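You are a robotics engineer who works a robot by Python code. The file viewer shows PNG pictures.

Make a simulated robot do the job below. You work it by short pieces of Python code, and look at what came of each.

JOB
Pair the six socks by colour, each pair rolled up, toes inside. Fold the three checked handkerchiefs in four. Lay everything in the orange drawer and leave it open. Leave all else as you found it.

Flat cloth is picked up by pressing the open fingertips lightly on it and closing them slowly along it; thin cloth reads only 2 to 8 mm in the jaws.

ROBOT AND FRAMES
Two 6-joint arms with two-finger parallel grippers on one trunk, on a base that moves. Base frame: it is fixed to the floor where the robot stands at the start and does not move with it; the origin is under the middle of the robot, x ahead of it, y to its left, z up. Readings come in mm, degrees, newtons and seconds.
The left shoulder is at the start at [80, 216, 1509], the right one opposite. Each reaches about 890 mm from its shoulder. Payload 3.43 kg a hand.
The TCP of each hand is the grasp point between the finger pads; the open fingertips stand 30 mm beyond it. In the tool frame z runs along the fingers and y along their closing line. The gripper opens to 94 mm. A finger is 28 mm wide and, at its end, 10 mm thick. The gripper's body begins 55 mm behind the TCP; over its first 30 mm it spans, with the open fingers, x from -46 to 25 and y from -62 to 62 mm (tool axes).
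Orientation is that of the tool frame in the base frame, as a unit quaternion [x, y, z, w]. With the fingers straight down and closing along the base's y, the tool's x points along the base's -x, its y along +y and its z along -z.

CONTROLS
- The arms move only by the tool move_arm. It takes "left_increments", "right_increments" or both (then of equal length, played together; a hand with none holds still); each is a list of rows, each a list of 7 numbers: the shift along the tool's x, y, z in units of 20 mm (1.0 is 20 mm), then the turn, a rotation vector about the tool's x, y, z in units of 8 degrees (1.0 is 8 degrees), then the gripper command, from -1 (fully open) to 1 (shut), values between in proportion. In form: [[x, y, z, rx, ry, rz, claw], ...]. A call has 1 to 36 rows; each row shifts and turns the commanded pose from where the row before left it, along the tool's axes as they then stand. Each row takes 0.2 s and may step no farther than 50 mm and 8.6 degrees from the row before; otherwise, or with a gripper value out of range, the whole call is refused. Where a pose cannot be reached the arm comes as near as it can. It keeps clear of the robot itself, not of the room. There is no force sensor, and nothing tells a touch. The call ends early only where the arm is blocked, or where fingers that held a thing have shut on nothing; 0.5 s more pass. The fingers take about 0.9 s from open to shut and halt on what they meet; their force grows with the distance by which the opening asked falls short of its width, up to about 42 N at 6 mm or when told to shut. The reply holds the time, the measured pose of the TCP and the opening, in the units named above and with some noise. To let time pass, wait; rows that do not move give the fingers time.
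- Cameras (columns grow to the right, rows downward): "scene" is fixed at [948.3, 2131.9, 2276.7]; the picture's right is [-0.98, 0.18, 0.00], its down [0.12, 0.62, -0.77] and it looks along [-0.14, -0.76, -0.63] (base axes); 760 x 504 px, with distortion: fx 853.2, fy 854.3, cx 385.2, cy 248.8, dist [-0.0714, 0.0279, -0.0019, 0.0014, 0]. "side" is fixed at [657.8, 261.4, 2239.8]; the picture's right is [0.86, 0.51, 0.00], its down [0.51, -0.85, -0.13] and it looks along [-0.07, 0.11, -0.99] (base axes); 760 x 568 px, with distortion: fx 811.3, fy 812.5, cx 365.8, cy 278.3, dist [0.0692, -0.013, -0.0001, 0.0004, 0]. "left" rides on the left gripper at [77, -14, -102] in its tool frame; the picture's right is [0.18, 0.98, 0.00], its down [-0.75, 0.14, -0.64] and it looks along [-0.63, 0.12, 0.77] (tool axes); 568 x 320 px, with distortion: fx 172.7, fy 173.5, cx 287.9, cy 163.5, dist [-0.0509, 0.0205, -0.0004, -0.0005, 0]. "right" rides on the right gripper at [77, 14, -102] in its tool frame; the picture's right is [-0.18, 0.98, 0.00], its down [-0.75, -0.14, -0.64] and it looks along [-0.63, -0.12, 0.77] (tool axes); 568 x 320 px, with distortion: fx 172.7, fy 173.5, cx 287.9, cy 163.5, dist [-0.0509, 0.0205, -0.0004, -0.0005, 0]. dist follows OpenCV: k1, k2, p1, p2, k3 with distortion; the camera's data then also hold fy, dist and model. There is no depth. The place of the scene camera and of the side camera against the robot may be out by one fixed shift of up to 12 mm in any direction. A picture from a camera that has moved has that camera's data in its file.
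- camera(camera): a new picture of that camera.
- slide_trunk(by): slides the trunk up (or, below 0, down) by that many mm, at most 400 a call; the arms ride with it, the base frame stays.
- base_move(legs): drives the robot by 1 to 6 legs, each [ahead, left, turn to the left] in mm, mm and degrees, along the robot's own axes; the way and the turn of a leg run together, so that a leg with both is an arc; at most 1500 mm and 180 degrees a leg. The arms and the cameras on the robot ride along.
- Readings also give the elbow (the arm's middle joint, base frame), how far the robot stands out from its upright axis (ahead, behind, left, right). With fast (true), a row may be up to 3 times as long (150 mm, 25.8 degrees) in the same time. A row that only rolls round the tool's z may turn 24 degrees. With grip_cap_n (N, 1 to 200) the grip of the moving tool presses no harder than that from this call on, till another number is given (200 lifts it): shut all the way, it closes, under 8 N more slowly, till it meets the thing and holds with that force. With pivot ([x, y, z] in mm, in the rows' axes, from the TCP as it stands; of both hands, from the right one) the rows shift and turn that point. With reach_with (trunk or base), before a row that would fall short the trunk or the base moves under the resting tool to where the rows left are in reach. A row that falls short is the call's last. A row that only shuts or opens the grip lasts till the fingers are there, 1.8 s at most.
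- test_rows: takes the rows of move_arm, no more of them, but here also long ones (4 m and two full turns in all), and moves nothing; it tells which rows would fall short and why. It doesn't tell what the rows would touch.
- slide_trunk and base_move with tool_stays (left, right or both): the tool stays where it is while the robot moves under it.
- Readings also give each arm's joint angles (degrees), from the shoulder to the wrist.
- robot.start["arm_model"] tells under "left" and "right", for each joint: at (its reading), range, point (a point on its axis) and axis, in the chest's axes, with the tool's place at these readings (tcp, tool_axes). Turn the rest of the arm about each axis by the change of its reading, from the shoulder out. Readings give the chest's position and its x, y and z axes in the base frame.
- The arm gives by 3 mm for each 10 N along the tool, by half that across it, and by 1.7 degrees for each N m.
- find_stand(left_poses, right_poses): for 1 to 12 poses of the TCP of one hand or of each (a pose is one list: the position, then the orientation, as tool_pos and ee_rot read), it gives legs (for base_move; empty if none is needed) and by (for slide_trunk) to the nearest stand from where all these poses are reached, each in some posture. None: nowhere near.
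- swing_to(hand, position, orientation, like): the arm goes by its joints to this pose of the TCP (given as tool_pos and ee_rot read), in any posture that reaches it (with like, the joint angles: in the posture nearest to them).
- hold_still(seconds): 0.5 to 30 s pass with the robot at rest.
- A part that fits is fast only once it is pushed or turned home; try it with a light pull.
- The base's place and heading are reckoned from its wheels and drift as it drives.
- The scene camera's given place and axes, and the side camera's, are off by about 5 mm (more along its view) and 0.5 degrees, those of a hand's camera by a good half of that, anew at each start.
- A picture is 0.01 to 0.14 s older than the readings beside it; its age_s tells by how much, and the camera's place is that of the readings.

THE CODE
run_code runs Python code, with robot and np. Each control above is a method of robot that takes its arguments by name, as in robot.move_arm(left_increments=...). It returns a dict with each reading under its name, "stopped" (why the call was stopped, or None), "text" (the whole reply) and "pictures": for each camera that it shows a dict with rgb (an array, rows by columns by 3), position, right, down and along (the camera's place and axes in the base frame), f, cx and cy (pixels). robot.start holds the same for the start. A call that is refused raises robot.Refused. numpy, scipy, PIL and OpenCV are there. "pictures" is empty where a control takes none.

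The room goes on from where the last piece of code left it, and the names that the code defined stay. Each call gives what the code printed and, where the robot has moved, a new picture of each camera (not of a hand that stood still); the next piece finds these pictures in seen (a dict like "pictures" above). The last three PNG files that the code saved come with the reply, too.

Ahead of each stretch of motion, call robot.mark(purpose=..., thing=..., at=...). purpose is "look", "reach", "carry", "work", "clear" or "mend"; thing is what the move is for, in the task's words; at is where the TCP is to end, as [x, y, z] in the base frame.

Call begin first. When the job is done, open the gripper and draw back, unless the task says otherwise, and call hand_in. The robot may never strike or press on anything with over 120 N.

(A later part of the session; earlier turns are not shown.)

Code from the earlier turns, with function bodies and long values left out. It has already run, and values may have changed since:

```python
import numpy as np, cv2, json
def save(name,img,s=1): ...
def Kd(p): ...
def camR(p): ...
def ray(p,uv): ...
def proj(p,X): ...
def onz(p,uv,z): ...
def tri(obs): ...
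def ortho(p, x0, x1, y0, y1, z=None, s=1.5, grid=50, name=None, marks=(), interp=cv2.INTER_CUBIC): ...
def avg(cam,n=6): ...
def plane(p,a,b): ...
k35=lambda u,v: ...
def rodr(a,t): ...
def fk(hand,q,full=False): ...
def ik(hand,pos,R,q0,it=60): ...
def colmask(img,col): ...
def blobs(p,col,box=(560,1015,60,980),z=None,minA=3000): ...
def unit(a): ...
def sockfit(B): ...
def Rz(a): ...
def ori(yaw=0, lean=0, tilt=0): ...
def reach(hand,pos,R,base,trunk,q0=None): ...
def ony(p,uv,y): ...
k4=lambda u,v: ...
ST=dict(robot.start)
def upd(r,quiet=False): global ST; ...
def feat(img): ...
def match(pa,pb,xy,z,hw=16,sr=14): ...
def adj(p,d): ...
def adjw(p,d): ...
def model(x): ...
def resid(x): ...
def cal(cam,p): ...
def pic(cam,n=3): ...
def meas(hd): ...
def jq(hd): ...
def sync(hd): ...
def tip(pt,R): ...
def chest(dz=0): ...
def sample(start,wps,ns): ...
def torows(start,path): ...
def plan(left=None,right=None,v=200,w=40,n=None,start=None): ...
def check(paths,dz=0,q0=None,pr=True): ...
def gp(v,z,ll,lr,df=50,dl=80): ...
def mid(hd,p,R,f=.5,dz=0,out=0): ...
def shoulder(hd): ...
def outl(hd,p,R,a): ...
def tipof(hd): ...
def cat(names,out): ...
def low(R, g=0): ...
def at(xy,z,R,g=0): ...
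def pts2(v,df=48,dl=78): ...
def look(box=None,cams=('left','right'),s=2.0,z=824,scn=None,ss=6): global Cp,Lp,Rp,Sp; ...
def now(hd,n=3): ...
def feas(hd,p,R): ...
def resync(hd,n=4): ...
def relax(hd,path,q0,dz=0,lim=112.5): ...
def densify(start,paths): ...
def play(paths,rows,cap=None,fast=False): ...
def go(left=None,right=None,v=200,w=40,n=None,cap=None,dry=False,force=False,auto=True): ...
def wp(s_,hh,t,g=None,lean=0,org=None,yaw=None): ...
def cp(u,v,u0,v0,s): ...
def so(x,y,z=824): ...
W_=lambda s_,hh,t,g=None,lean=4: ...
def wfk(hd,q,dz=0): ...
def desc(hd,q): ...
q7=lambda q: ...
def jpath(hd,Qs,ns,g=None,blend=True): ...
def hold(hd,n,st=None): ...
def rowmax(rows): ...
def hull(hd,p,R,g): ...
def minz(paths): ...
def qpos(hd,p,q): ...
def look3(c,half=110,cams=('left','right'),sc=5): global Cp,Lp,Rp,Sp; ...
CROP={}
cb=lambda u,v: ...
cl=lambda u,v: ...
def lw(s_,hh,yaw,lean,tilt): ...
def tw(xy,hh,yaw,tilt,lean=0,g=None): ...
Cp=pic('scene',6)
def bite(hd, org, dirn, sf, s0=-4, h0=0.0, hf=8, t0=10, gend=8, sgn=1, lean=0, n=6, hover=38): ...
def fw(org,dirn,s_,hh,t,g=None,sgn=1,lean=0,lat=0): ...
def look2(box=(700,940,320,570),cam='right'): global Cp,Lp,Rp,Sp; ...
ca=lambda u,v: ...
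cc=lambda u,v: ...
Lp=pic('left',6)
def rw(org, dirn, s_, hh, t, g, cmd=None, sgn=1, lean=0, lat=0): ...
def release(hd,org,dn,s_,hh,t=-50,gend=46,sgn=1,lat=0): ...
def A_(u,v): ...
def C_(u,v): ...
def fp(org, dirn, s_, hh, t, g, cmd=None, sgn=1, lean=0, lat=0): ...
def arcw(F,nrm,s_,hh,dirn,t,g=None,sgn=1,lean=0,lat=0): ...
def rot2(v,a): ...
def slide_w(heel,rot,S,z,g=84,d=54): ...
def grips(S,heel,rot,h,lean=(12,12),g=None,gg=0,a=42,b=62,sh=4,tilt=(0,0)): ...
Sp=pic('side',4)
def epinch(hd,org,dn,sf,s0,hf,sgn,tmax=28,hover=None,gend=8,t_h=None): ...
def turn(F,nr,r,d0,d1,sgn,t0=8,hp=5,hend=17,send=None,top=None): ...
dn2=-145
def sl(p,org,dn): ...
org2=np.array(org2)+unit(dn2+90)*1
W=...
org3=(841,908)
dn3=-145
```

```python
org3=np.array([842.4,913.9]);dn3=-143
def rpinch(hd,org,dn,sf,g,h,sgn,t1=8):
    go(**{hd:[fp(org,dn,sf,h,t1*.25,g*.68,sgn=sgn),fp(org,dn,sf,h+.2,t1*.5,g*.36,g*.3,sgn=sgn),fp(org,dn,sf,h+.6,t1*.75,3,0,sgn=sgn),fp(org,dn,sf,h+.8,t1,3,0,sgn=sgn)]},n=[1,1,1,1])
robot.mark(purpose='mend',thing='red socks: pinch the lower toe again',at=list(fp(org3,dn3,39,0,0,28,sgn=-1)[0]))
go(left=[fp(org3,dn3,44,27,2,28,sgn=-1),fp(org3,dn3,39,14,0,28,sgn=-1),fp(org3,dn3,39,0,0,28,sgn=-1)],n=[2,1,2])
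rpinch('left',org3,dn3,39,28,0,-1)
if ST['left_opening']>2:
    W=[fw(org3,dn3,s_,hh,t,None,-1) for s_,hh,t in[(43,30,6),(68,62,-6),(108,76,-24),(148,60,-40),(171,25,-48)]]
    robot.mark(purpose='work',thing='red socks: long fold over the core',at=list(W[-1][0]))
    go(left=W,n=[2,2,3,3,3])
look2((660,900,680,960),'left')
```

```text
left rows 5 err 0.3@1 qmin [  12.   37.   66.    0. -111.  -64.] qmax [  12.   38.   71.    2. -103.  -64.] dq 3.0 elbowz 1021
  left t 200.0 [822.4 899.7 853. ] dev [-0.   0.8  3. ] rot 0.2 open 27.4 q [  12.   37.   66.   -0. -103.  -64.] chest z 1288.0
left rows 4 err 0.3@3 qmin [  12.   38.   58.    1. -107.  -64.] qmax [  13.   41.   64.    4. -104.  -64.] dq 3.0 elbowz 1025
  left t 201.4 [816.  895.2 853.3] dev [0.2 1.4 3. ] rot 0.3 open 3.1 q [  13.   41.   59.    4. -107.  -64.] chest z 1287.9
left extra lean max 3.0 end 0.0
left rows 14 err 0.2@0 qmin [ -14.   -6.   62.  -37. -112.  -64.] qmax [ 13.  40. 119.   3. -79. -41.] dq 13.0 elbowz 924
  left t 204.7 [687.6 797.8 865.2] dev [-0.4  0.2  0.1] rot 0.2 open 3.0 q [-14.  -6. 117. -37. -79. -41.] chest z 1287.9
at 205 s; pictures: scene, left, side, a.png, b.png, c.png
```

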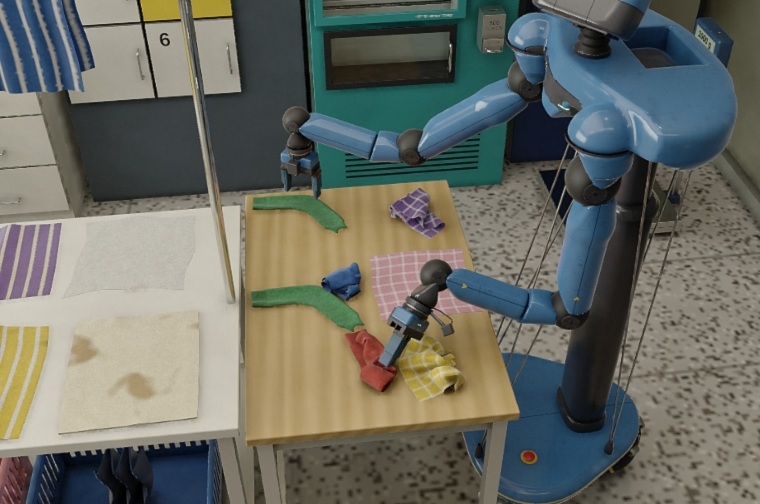

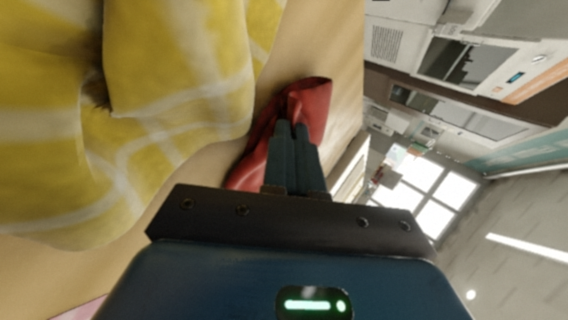

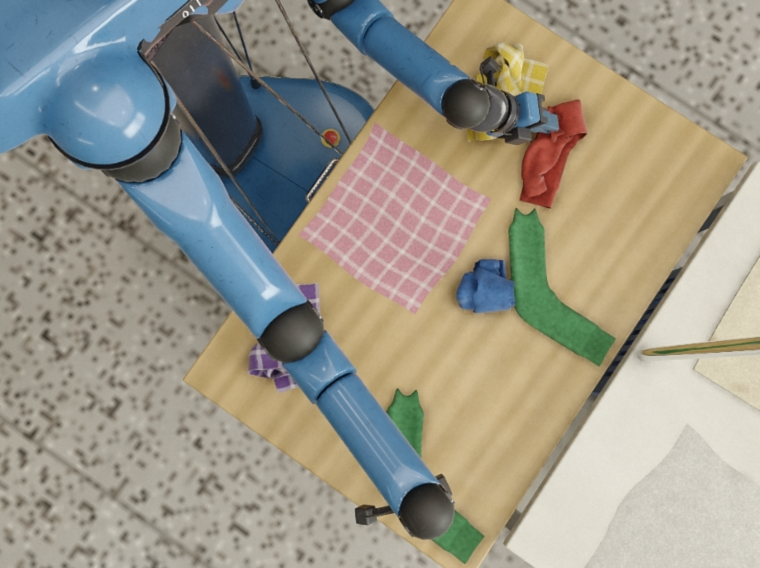

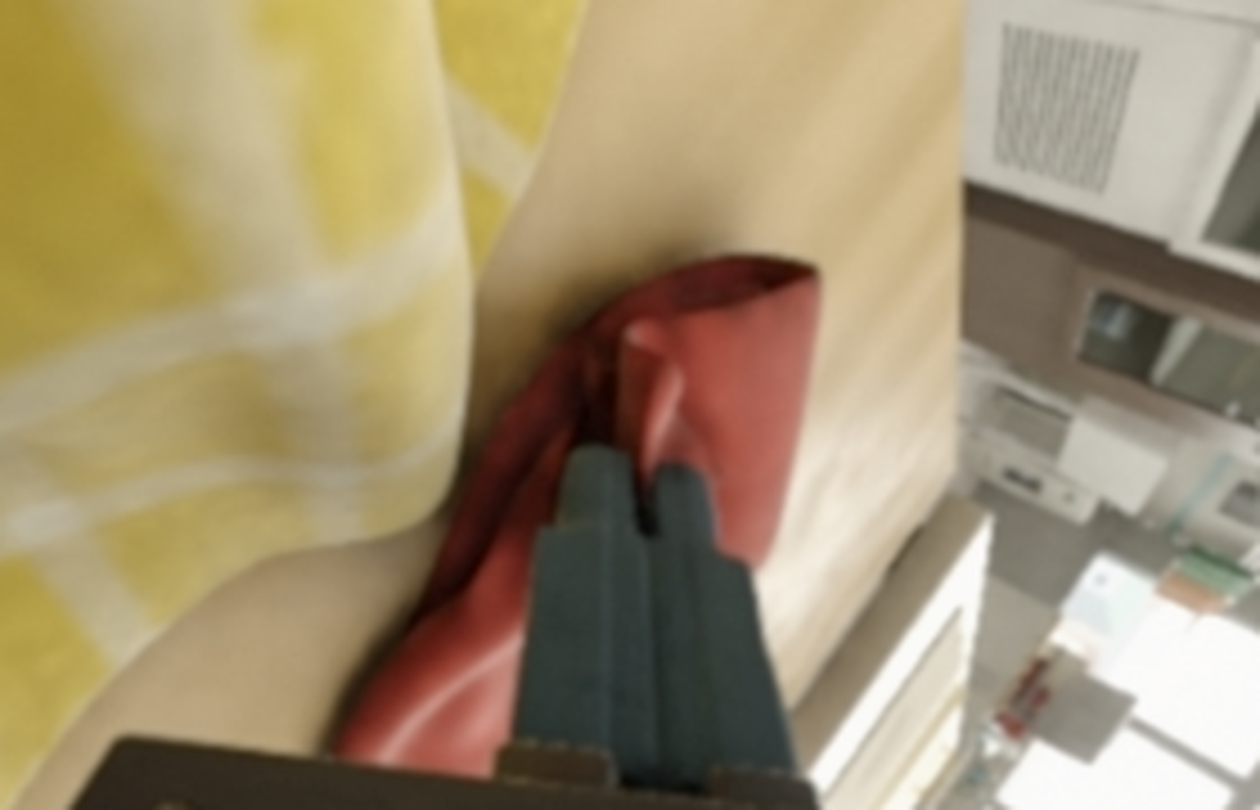

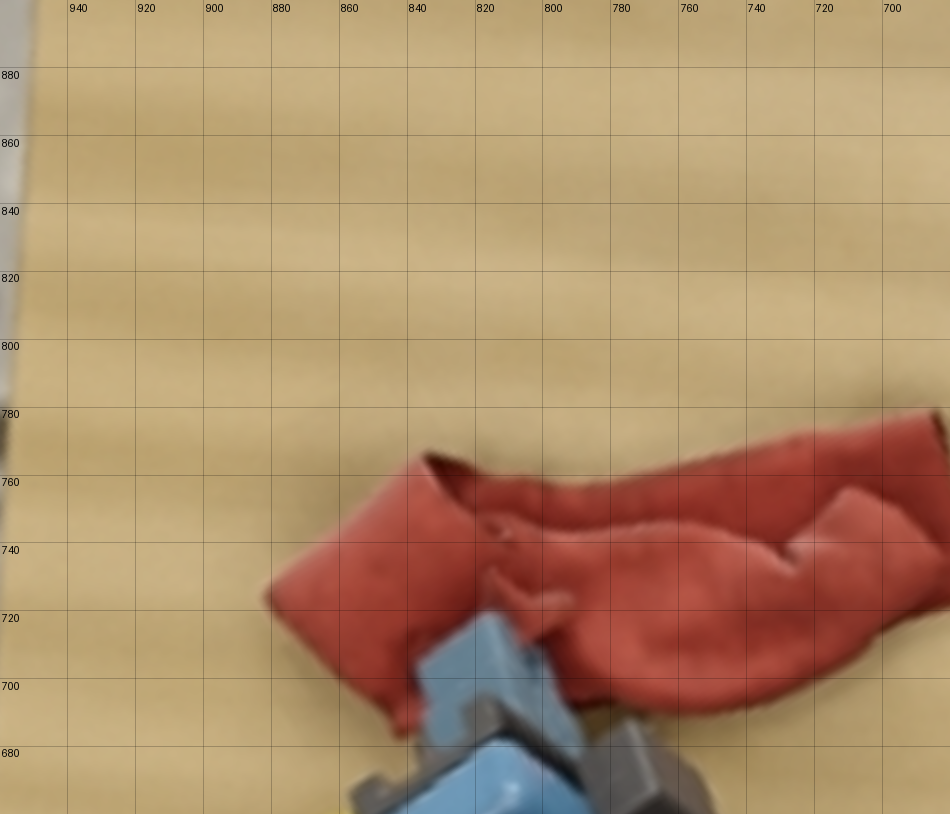

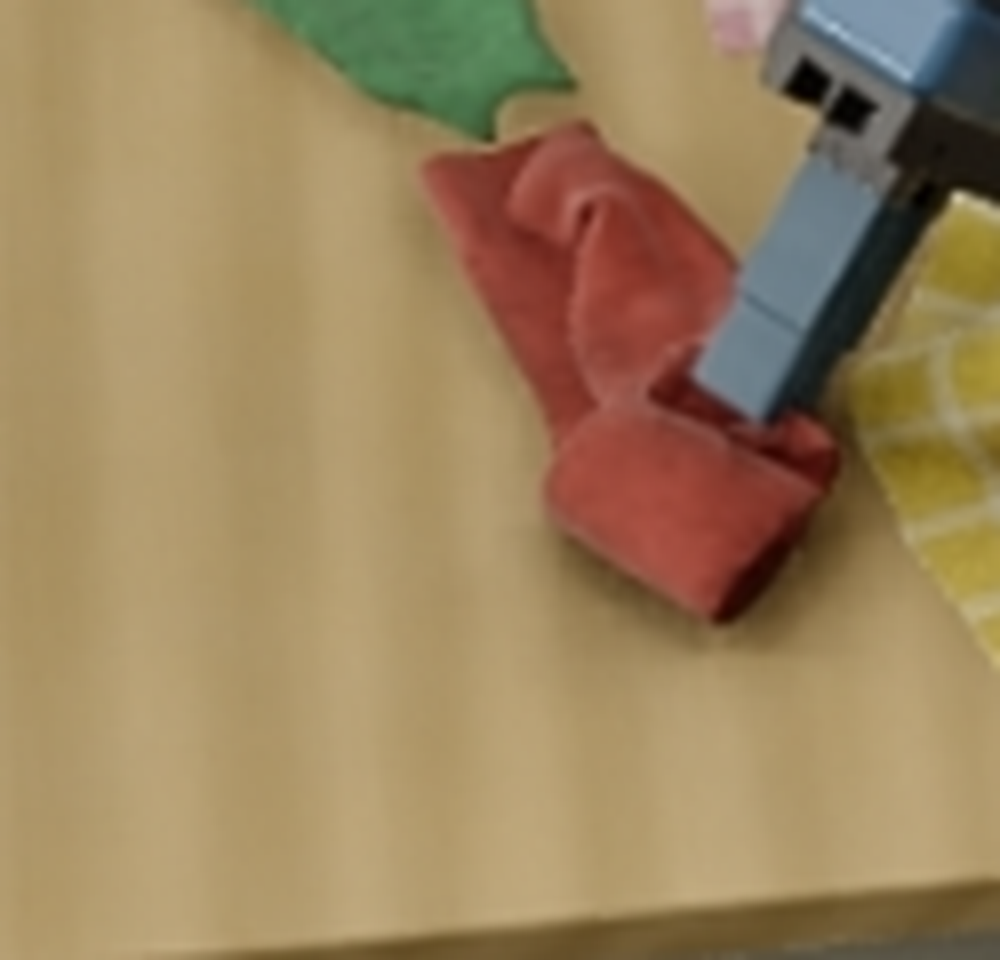

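```python
E=np.array([718,799.]);de=-122
robot.mark(purpose='work',thing='red socks: steer the fold round the heel',at=list(fw(E,de,0,24,-46,None,-1)[0]))
go(left=[fw(E,de,0,24,-46,None,-1)],n=3)
hov=fp(E,de,18,40,0,32,sgn=-1)
W=[fp(E,de,3,22,-46,14,17,sgn=-1),fp(E,de,13,23,-44,22,24,sgn=-1),fp(E,de,24,33,-36,28,sgn=-1),fp(E,de,26,46,-16,32,sgn=-1),hov]
robot.mark(purpose='clear',thing='red socks',at=list(hov[0]))
go(left=W,n=[2,1,1,3,2])
look2((660,880,660,920),'left')
```

```text
left rows 3 err 0.0@1 qmin [-19.  -2. 104. -45. -96. -34.] qmax [-17.   6. 113. -40. -85. -23.] dq 6.0 elbowz 925
  left t 206.4 [706.8 781.4 865. ] dev [0.2 0.7 0.2] rot 0.2 open 3.0 q [-19.   6. 104. -45. -96. -23.] chest z 1287.9
left extra lean max 12.0 end 12.0
left rows 9 err 0.3@2 qmin [ -19.    6.  104.  -45. -112.  -33.] qmax [  2.  13. 113.   0. -96. -23.] dq 8.0 elbowz 932
  left t 208.7 [710.4 798.1 890.1] dev [-0.3  0.9  0.8] rot 0.1 open 30.8 q [   2.   13.  111.    0. -112.  -33.] chest z 1287.9
at 209 s; pictures: scene, left, side, a.png, b.png, c.png
```

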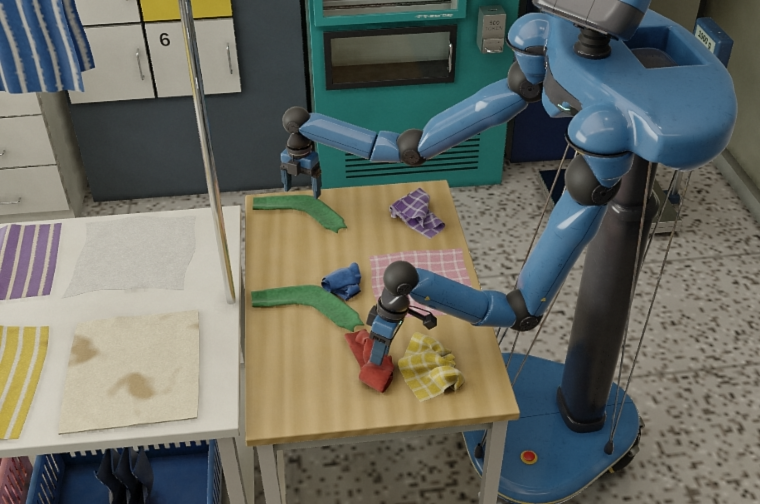

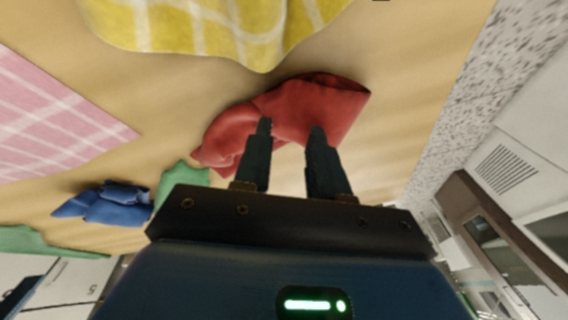

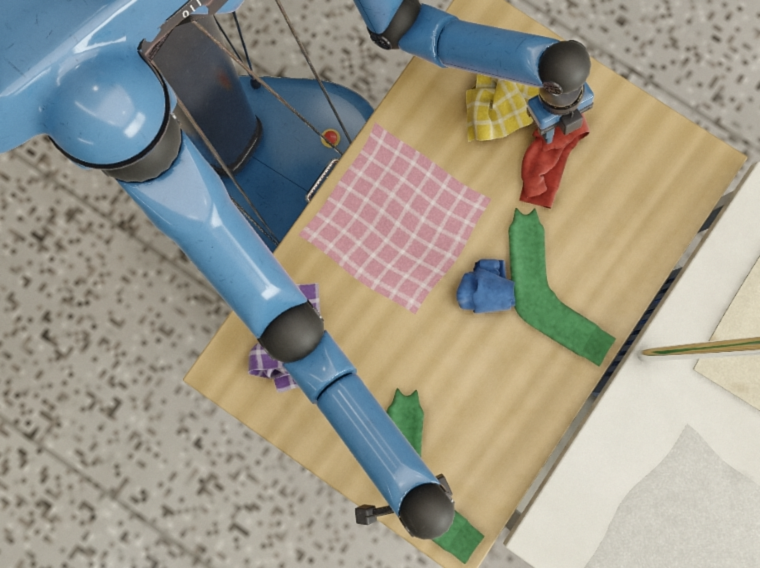

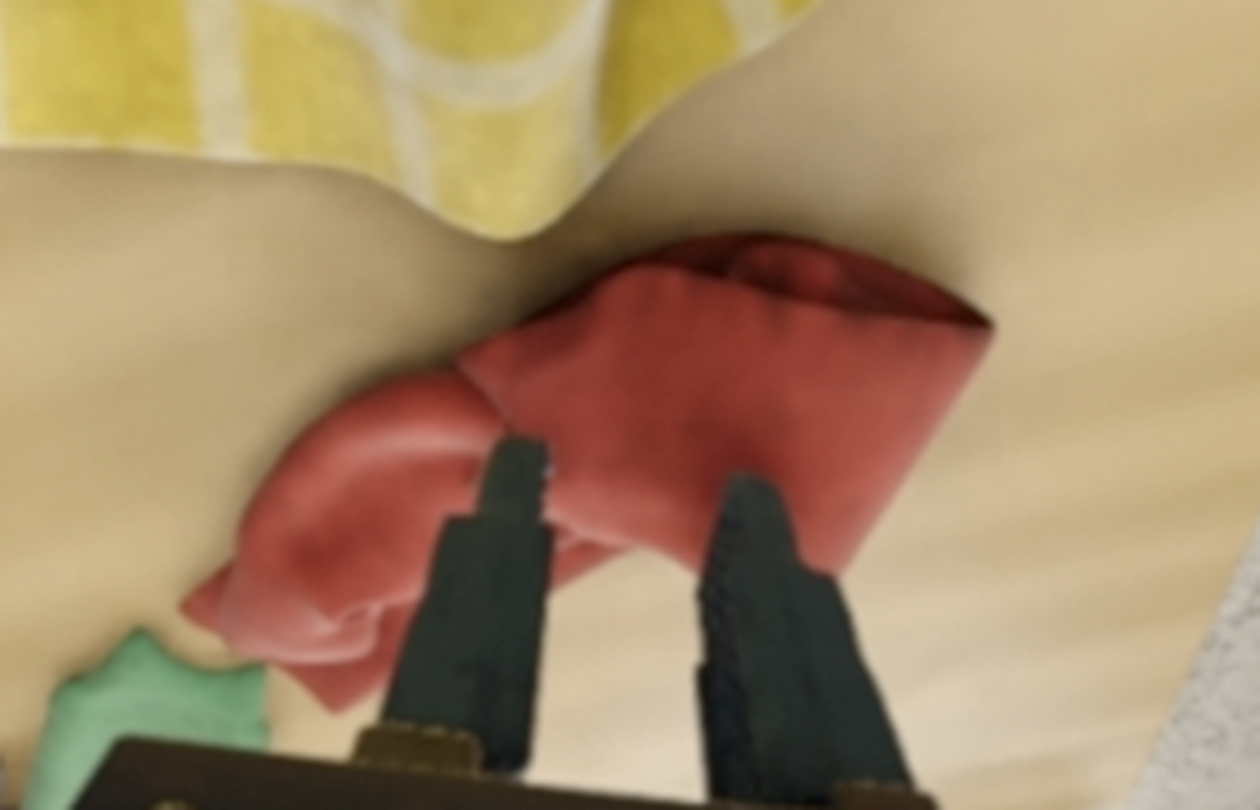

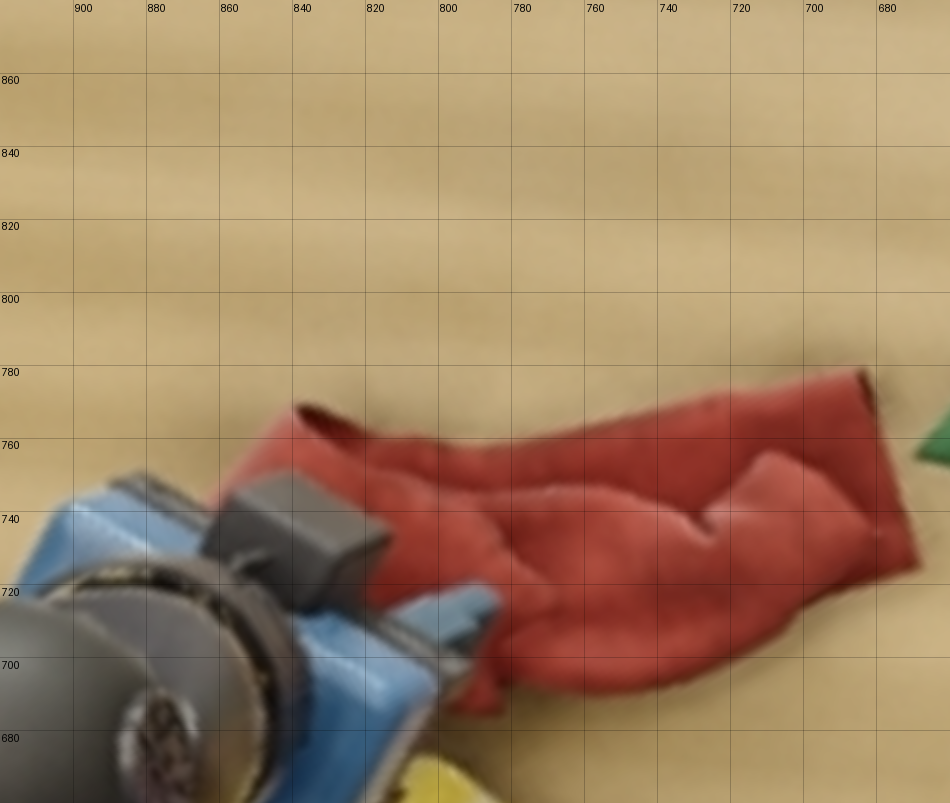

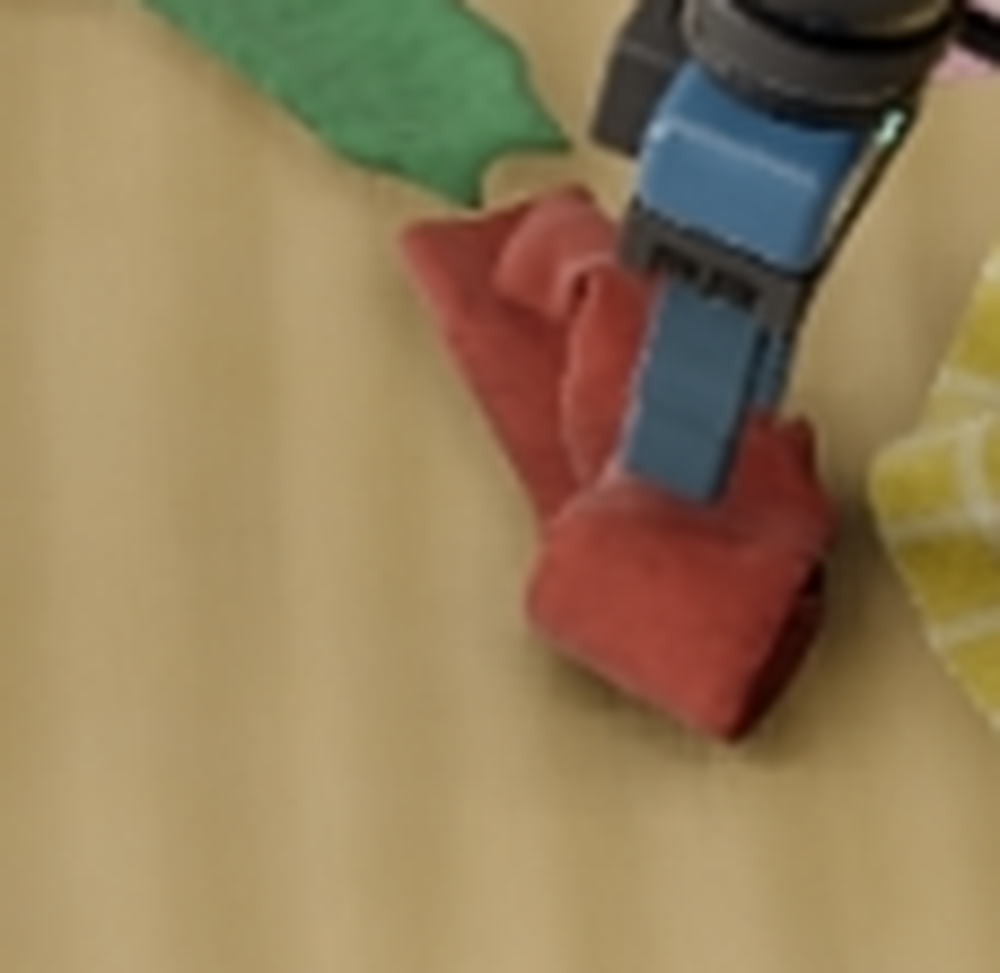

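```python
def S_(x,y,z=832): return proj(Sp,np.array([x,y,z]))
print('ear L',tri([(Lp,A_(458,362)),(Cp,C_(803,420))]),tri([(Lp,A_(458,362)),(Sp,S_(684,783))]))
print('loop L',tri([(Lp,A_(995,325)),(Cp,C_(733,742))]))
print('loop R',tri([(Sp,S_(769,839)),(Cp,C_(530,598))]))
print('sh L',tri([(Lp,A_(645,265)),(Cp,C_(832,520))]))
print('core front L',onz(Lp,A_(730,275),832),'notch',onz(Lp,A_(515,425),832),'R side',onz(Lp,A_(635,548),838))
u0,v0=[int(a) for a in S_(725,800)];save('b.png',np.clip((Sp['rgb'][v0-55:v0+55,u0-55:u0+55].astype(float)-20)*1.5,0,255),9);CROP['b']=(u0-55,v0-55,9)
save('a.png',np.clip((Lp['rgb'][55:185,185:385].astype(float)-20)*1.35,0,255),6.5);CROP['a']=(185,55,6.5)
```

```text
ear L (array([686.2, 778.9, 837.1]), [np.float64(1.3), np.float64(1.3)]) (array([684.2, 779.4, 842.4]), [np.float64(0.5), np.float64(0.5)])
loop L (array([724.3, 878.8, 830.4]), [np.float64(2.1), np.float64(2.1)])
loop R (array([767.6, 834.4, 843.3]), [np.float64(0.5), np.float64(0.5)])
sh L (array([684.6, 816.2, 836.4]), [np.float64(0.2), np.float64(0.2)])
core front L [694.5 829.9 832. ] notch [707.3 779.4 832. ] R side [746.1 791.5 838. ]
at 209 s; pictures: b.png, a.png
```

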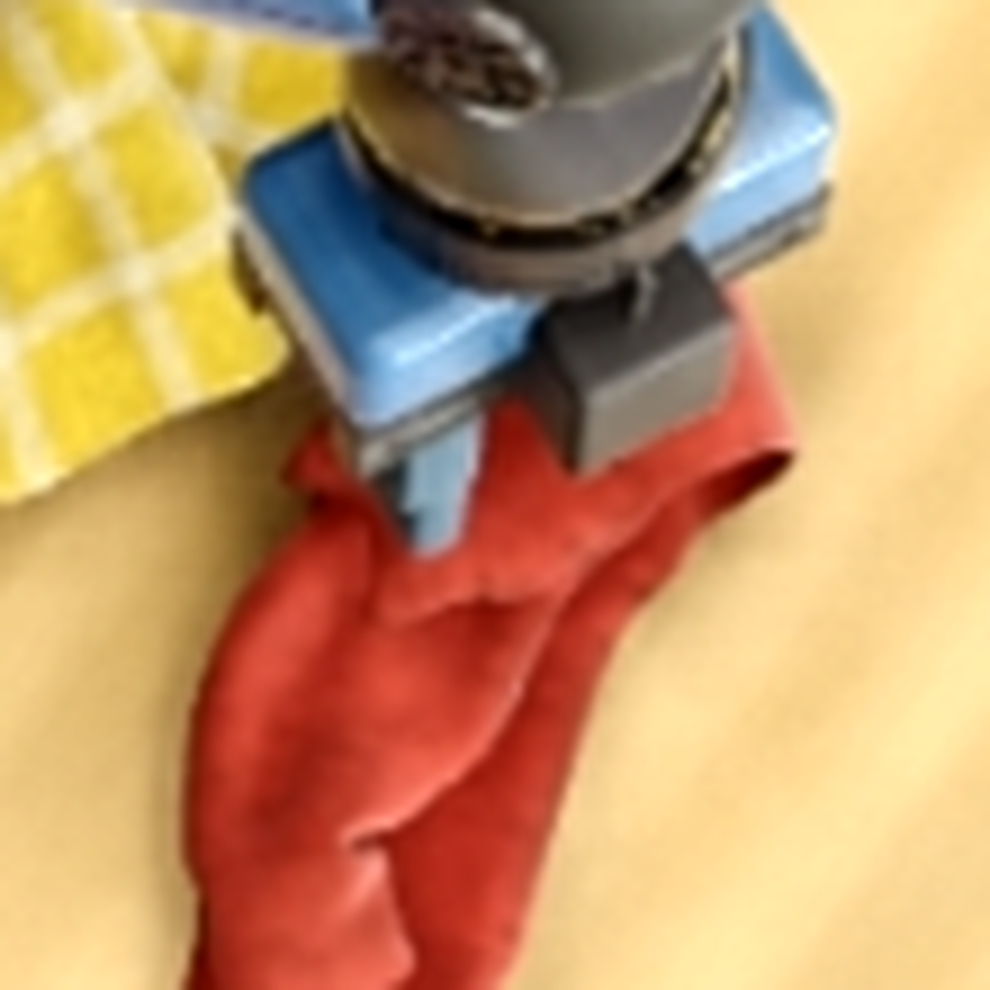

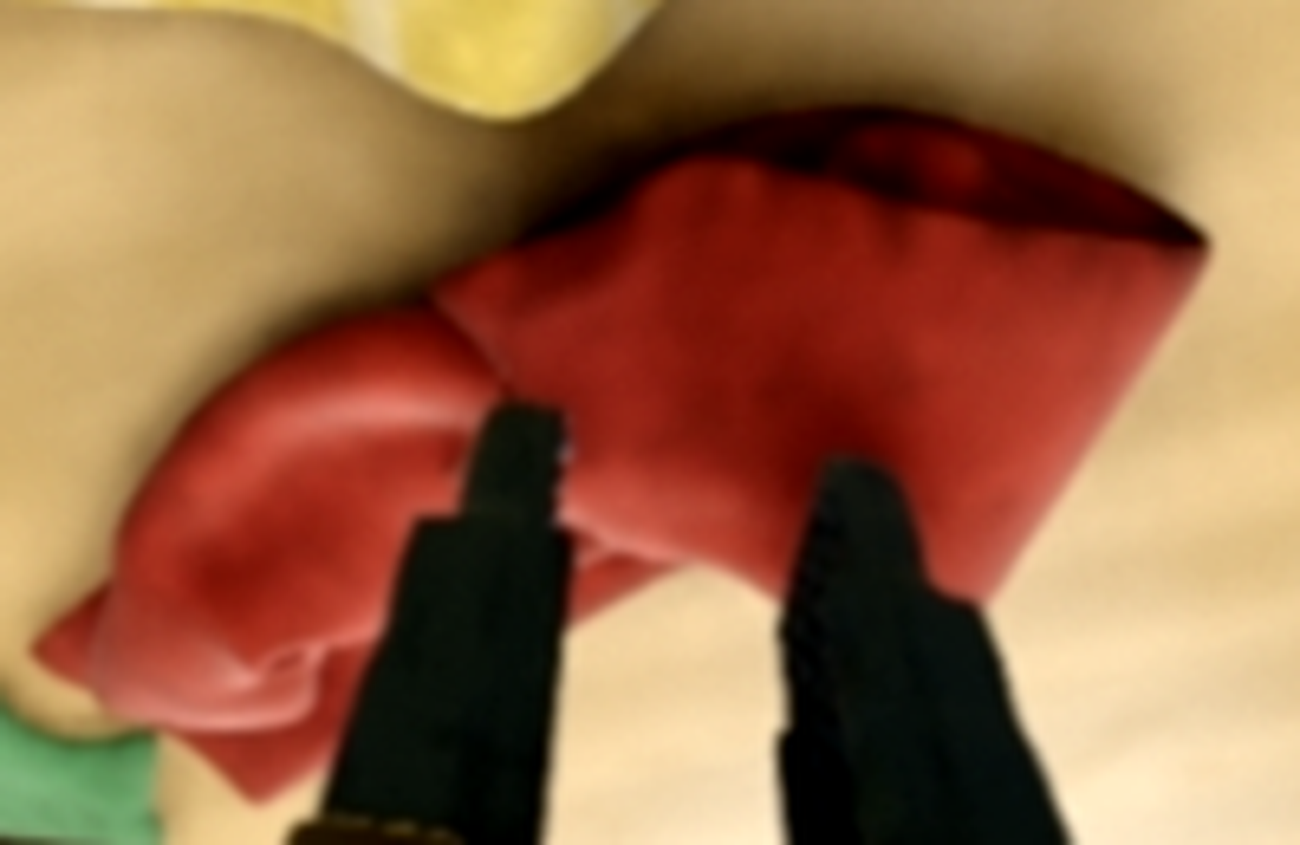

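```python
org4=np.array([746,857.]);dn4=-118;o,Rb=chest()
for ln in(4,8,12,16):
    w=rw(org4,dn4,34,12,0,67,None,-1,ln);w2=rw(org4,dn4,34,12,0,10,None,-1,ln);print(ln,feas('left',*w[:2]),feas('left',*w2[:2]))
```

```text
4 ([3, 16, 102, 2, -115, -29], np.float64(0.1), 950) ([6, 18, 99, 2, -114, -32], np.float64(0.0), 956)
8 ([4, 14, 105, 4, -112, -29], np.float64(0.1), 945) ([8, 16, 102, 5, -111, -32], np.float64(0.0), 950)
12 ([5, 12, 107, 7, -109, -30], np.float64(0.2), 941) ([9, 14, 104, 7, -108, -33], np.float64(0.1), 946)
16 ([7, 9, 109, 9, -105, -30], np.float64(0.2), 937) ([10, 12, 106, 10, -105, -33], np.float64(0.2), 941)
at 209 s; pictures: none, as the robot has not moved
```

```python
ln=8
W=[rw(org4,dn4,32,34,0,68,None,-1,ln),rw(org4,dn4,34,13,-1.5,68,None,-1,ln)]
robot.mark(purpose='reach',thing='red socks: end of the lower toe',at=list(W[-1][0]))
go(left=W,n=[3,2])
robot.mark(purpose='work',thing='red socks: tuck the lower toe in',at=list(rw(org4,dn4,34,13,-8,6,0,-1,ln)[0]))
go(left=[rw(org4,dn4,34,13,-2,45,None,-1,ln),rw(org4,dn4,34,13,-4,22,None,-1,ln),rw(org4,dn4,34,13,-8,9,3,-1,ln),rw(org4,dn4,34,13.5,-11,6,0,-1,ln)],n=[2,2,1,1])
look2((660,880,660,920),'left')
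```

```text
left extra lean max 4.5 end 0.0
left rows 5 err 0.2@4 qmin [   3.   13.  105.    2. -112.  -32.] qmax [   5.   13.  111.    5. -111.  -29.] dq 3.0 elbowz 943
  left t 210.1 [710.  799.1 863.2] dev [-0.   0.9  1.4] rot 0.2 open 67.8 q [   4.   13.  106.    3. -111.  -29.] chest z 1288.0
left rows 6 err 0.1@1 qmin [   3.   13.  104.   -6. -111.  -32.] qmax [   5.   14.  106.    3. -106.  -30.] dq 4.0 elbowz 943
  left t 212.6 [722.4 822.3 862.7] dev [0.1 1.  0.6] rot 0.2 open 6.0 q [   3.   13.  106.   -6. -106.  -32.] chest z 1287.9
at 213 s; pictures: scene, left, side, a.png, b.png, c.png
```

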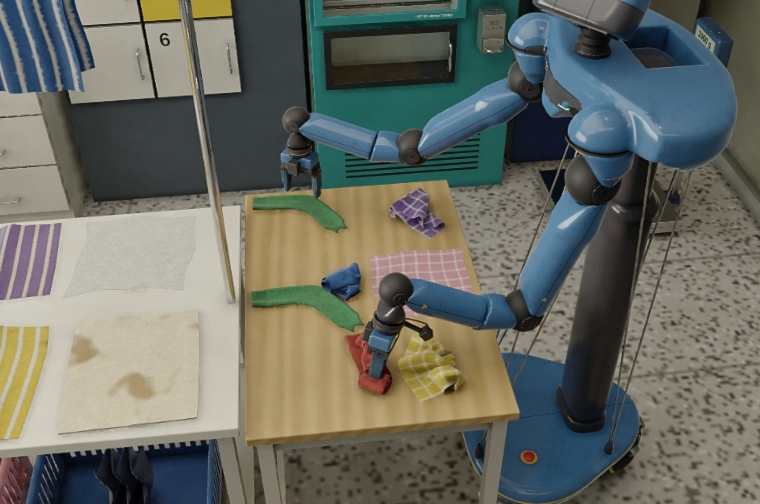

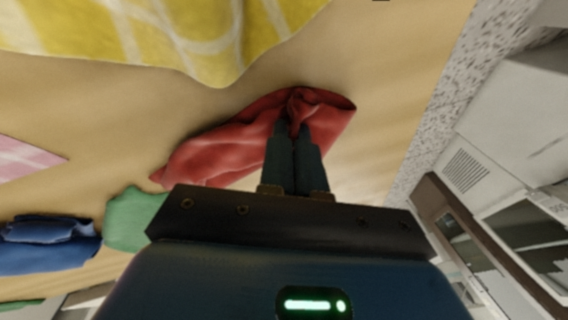

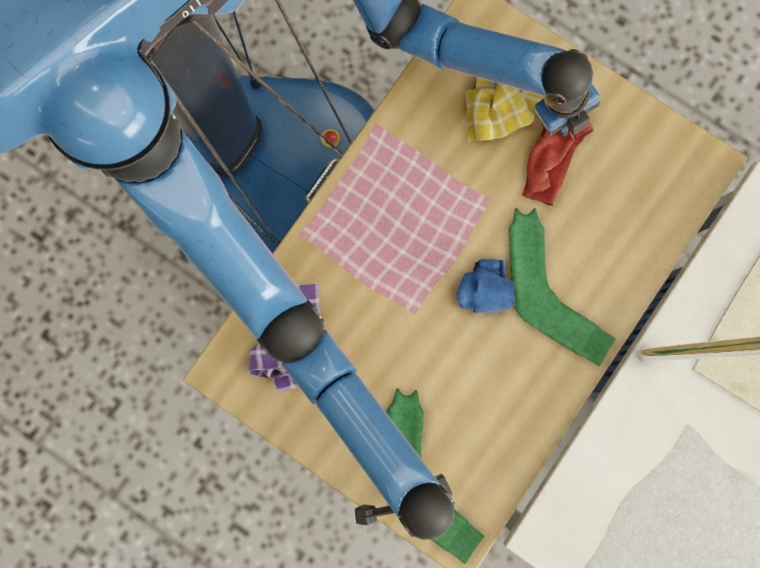

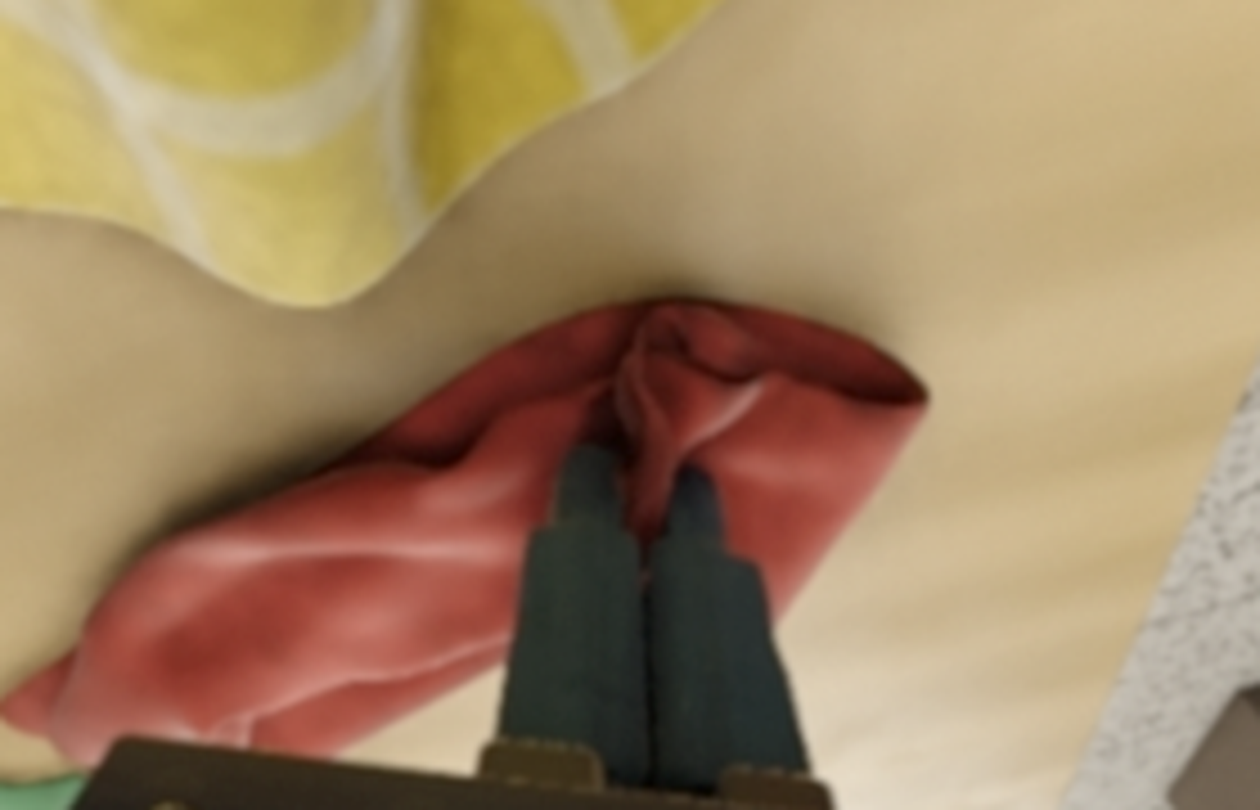

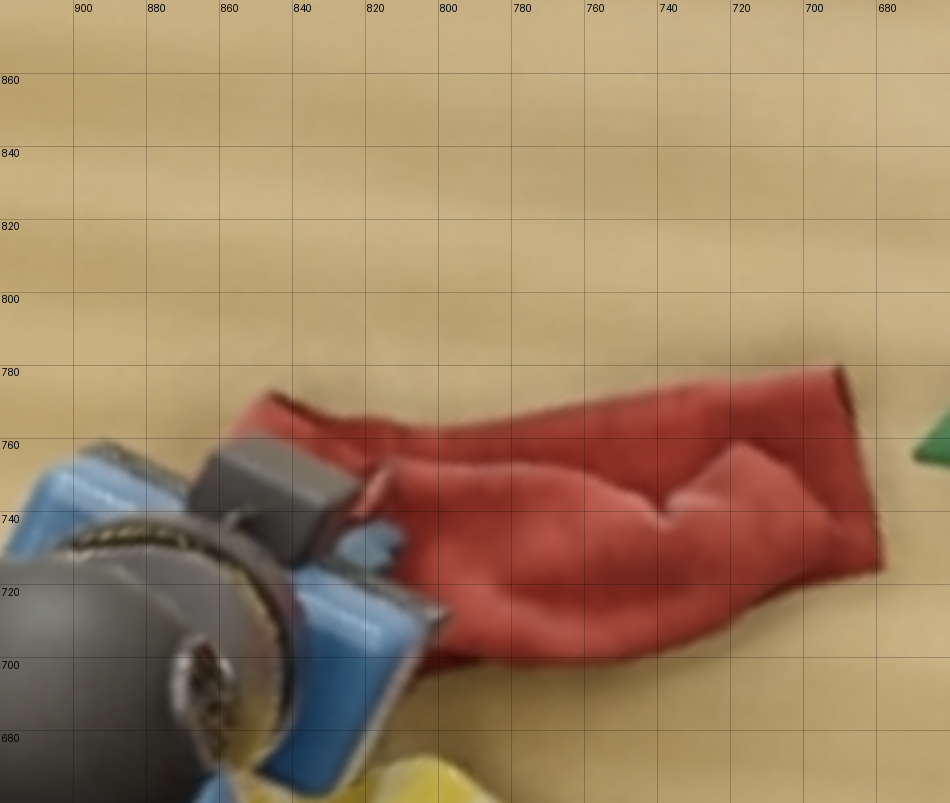

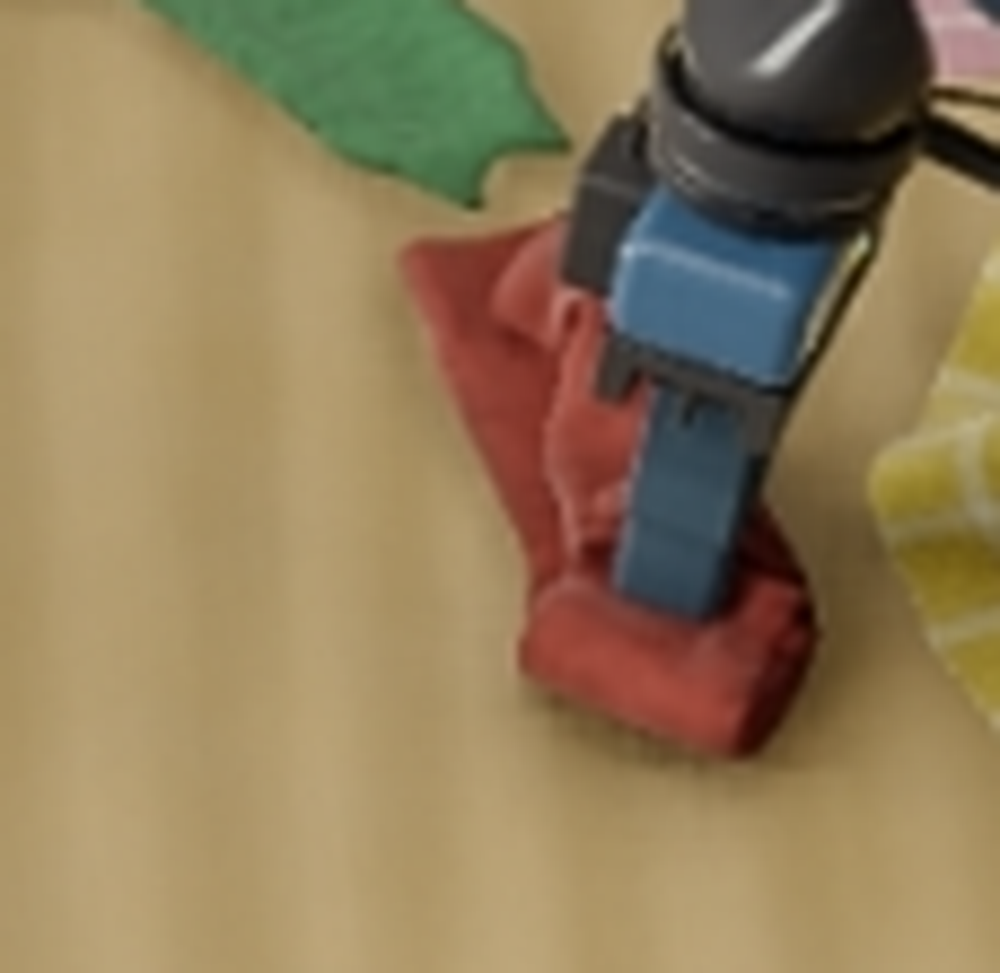

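```python
d5=-112;o5=org4+unit(dn4)*37
W=[fw(o5,-116,2,19,-24,None,-1,6),fw(o5,-114,4,22,-40,None,-1,3),fw(o5,d5,4,21,-54,None,-1,0)]
go(left=W,n=[2,2,2])
look2((660,880,660,920),'left')
```

```text
left rows 7 err 0.0@5 qmin [ -19.    9.   94.  -55. -104.  -31.] qmax [ -1.  11. 107. -13. -97. -12.] dq 8.0 elbowz 936
  left t 214.4 [718.3 798.5 858.9] dev [0.3 0.4 0.3] rot 0.2 open 5.8 q [-19.  10.  94. -55. -97. -12.] chest z 1287.9
at 215 s; pictures: scene, left, side, a.png, b.png, c.png
```

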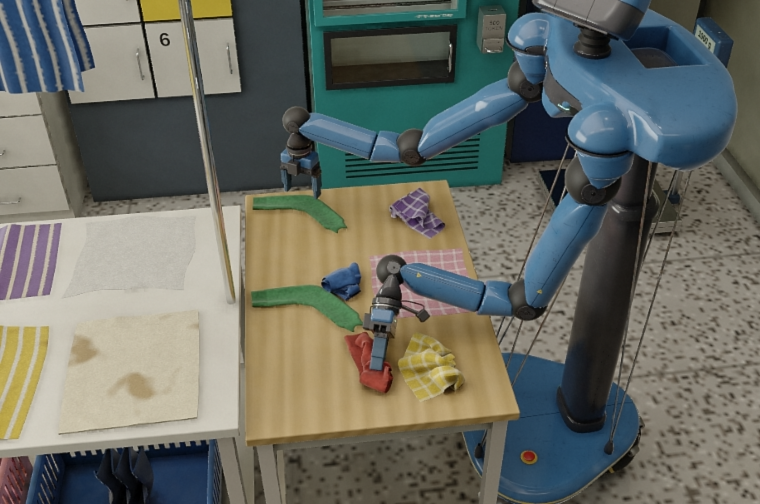

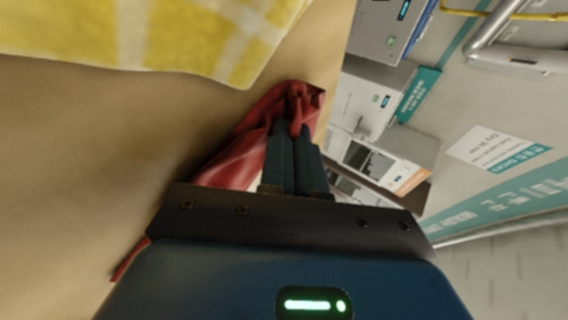

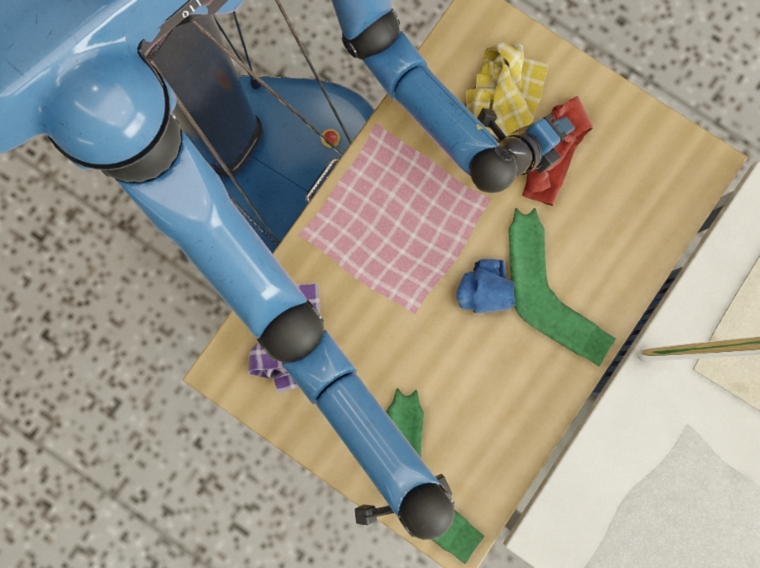

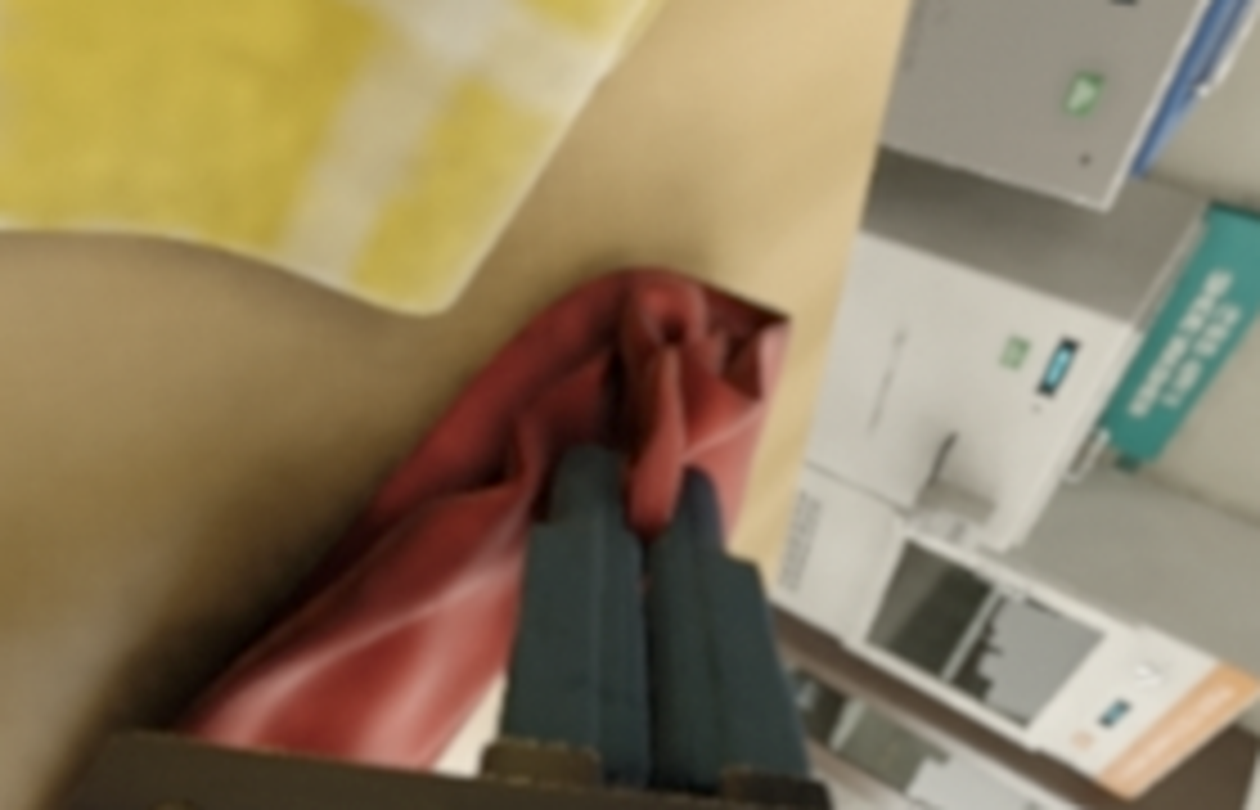

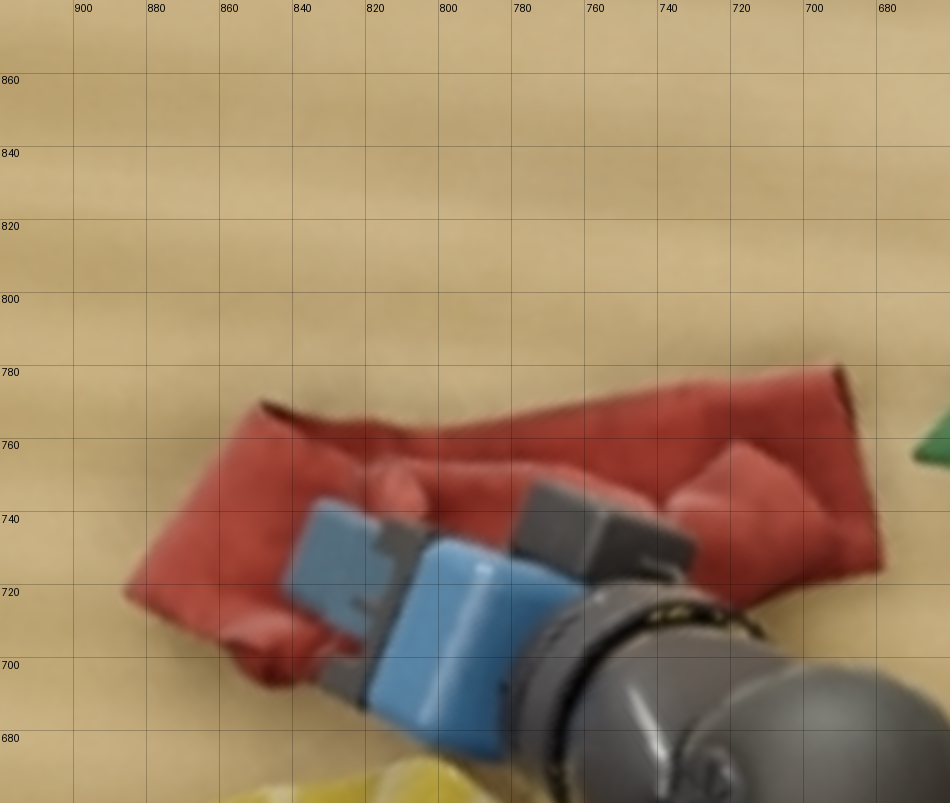

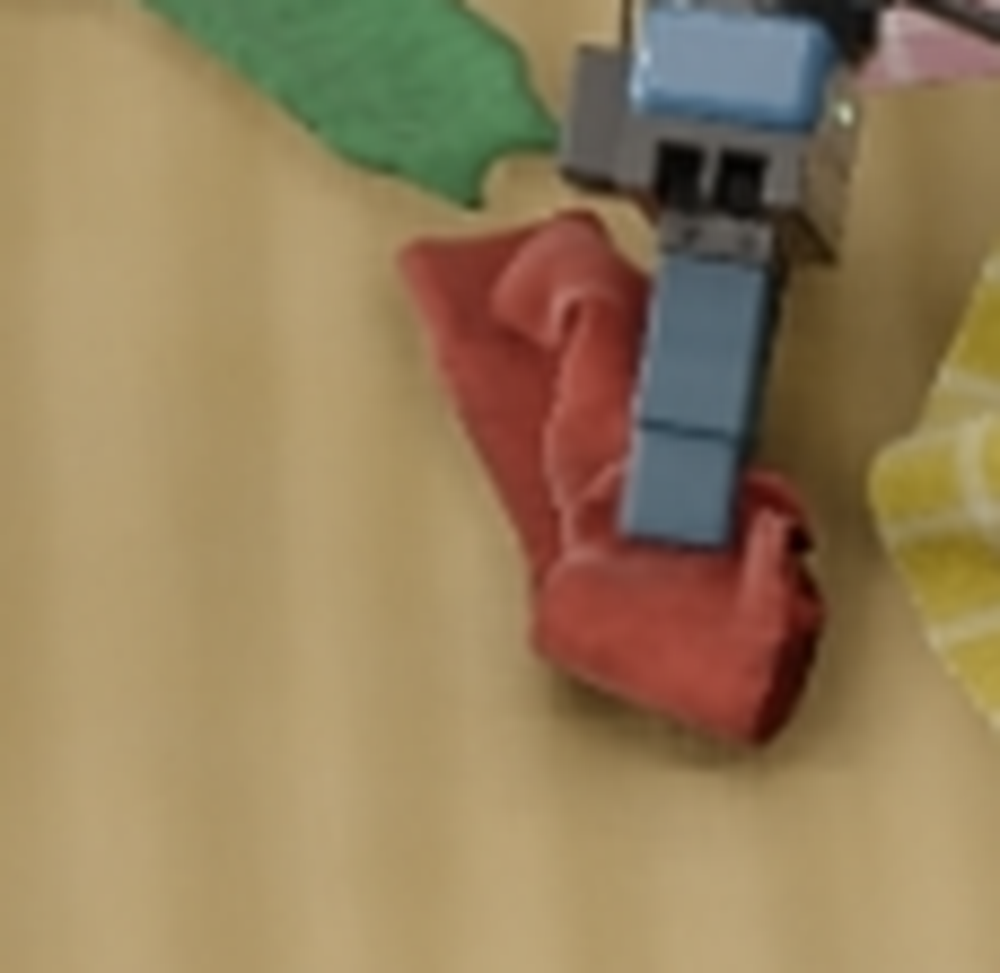

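```python
hov=fp((742.5,866),-124,28,46,8,37,sgn=-1,lean=6)
W=[rw(o5,d5,3,23,-46,12,15,-1),rw(o5,d5,5,23,-30,24,27,-1),rw(o5,d5,6,22,-12,38,41,-1,3),rw(o5,d5,6,24,-2,46,46,-1,7),rw(o5,-116,0,42,2,44,44,-1,10),hov]
robot.mark(purpose='clear',thing='red socks',at=list(hov[0]))
go(left=W,n=[2,2,2,2,2,2])
look2((660,880,660,920),'left')
```

```text
left extra lean max 12.0 end 12.0
left rows 13 err 0.0@2 qmin [ -18.   10.   96.  -51. -112.  -43.] qmax [ 15.  17. 111.  12. -98. -14.] dq 8.0 elbowz 938
  left t 218.6 [730.1 862.4 892.9] dev [-0.6  0.1  0.5] rot 0.3 open 37.2 q [  15.   17.  105.   12. -112.  -43.] chest z 1287.9
at 219 s; pictures: scene, left, side, a.png, b.png, c.png
```

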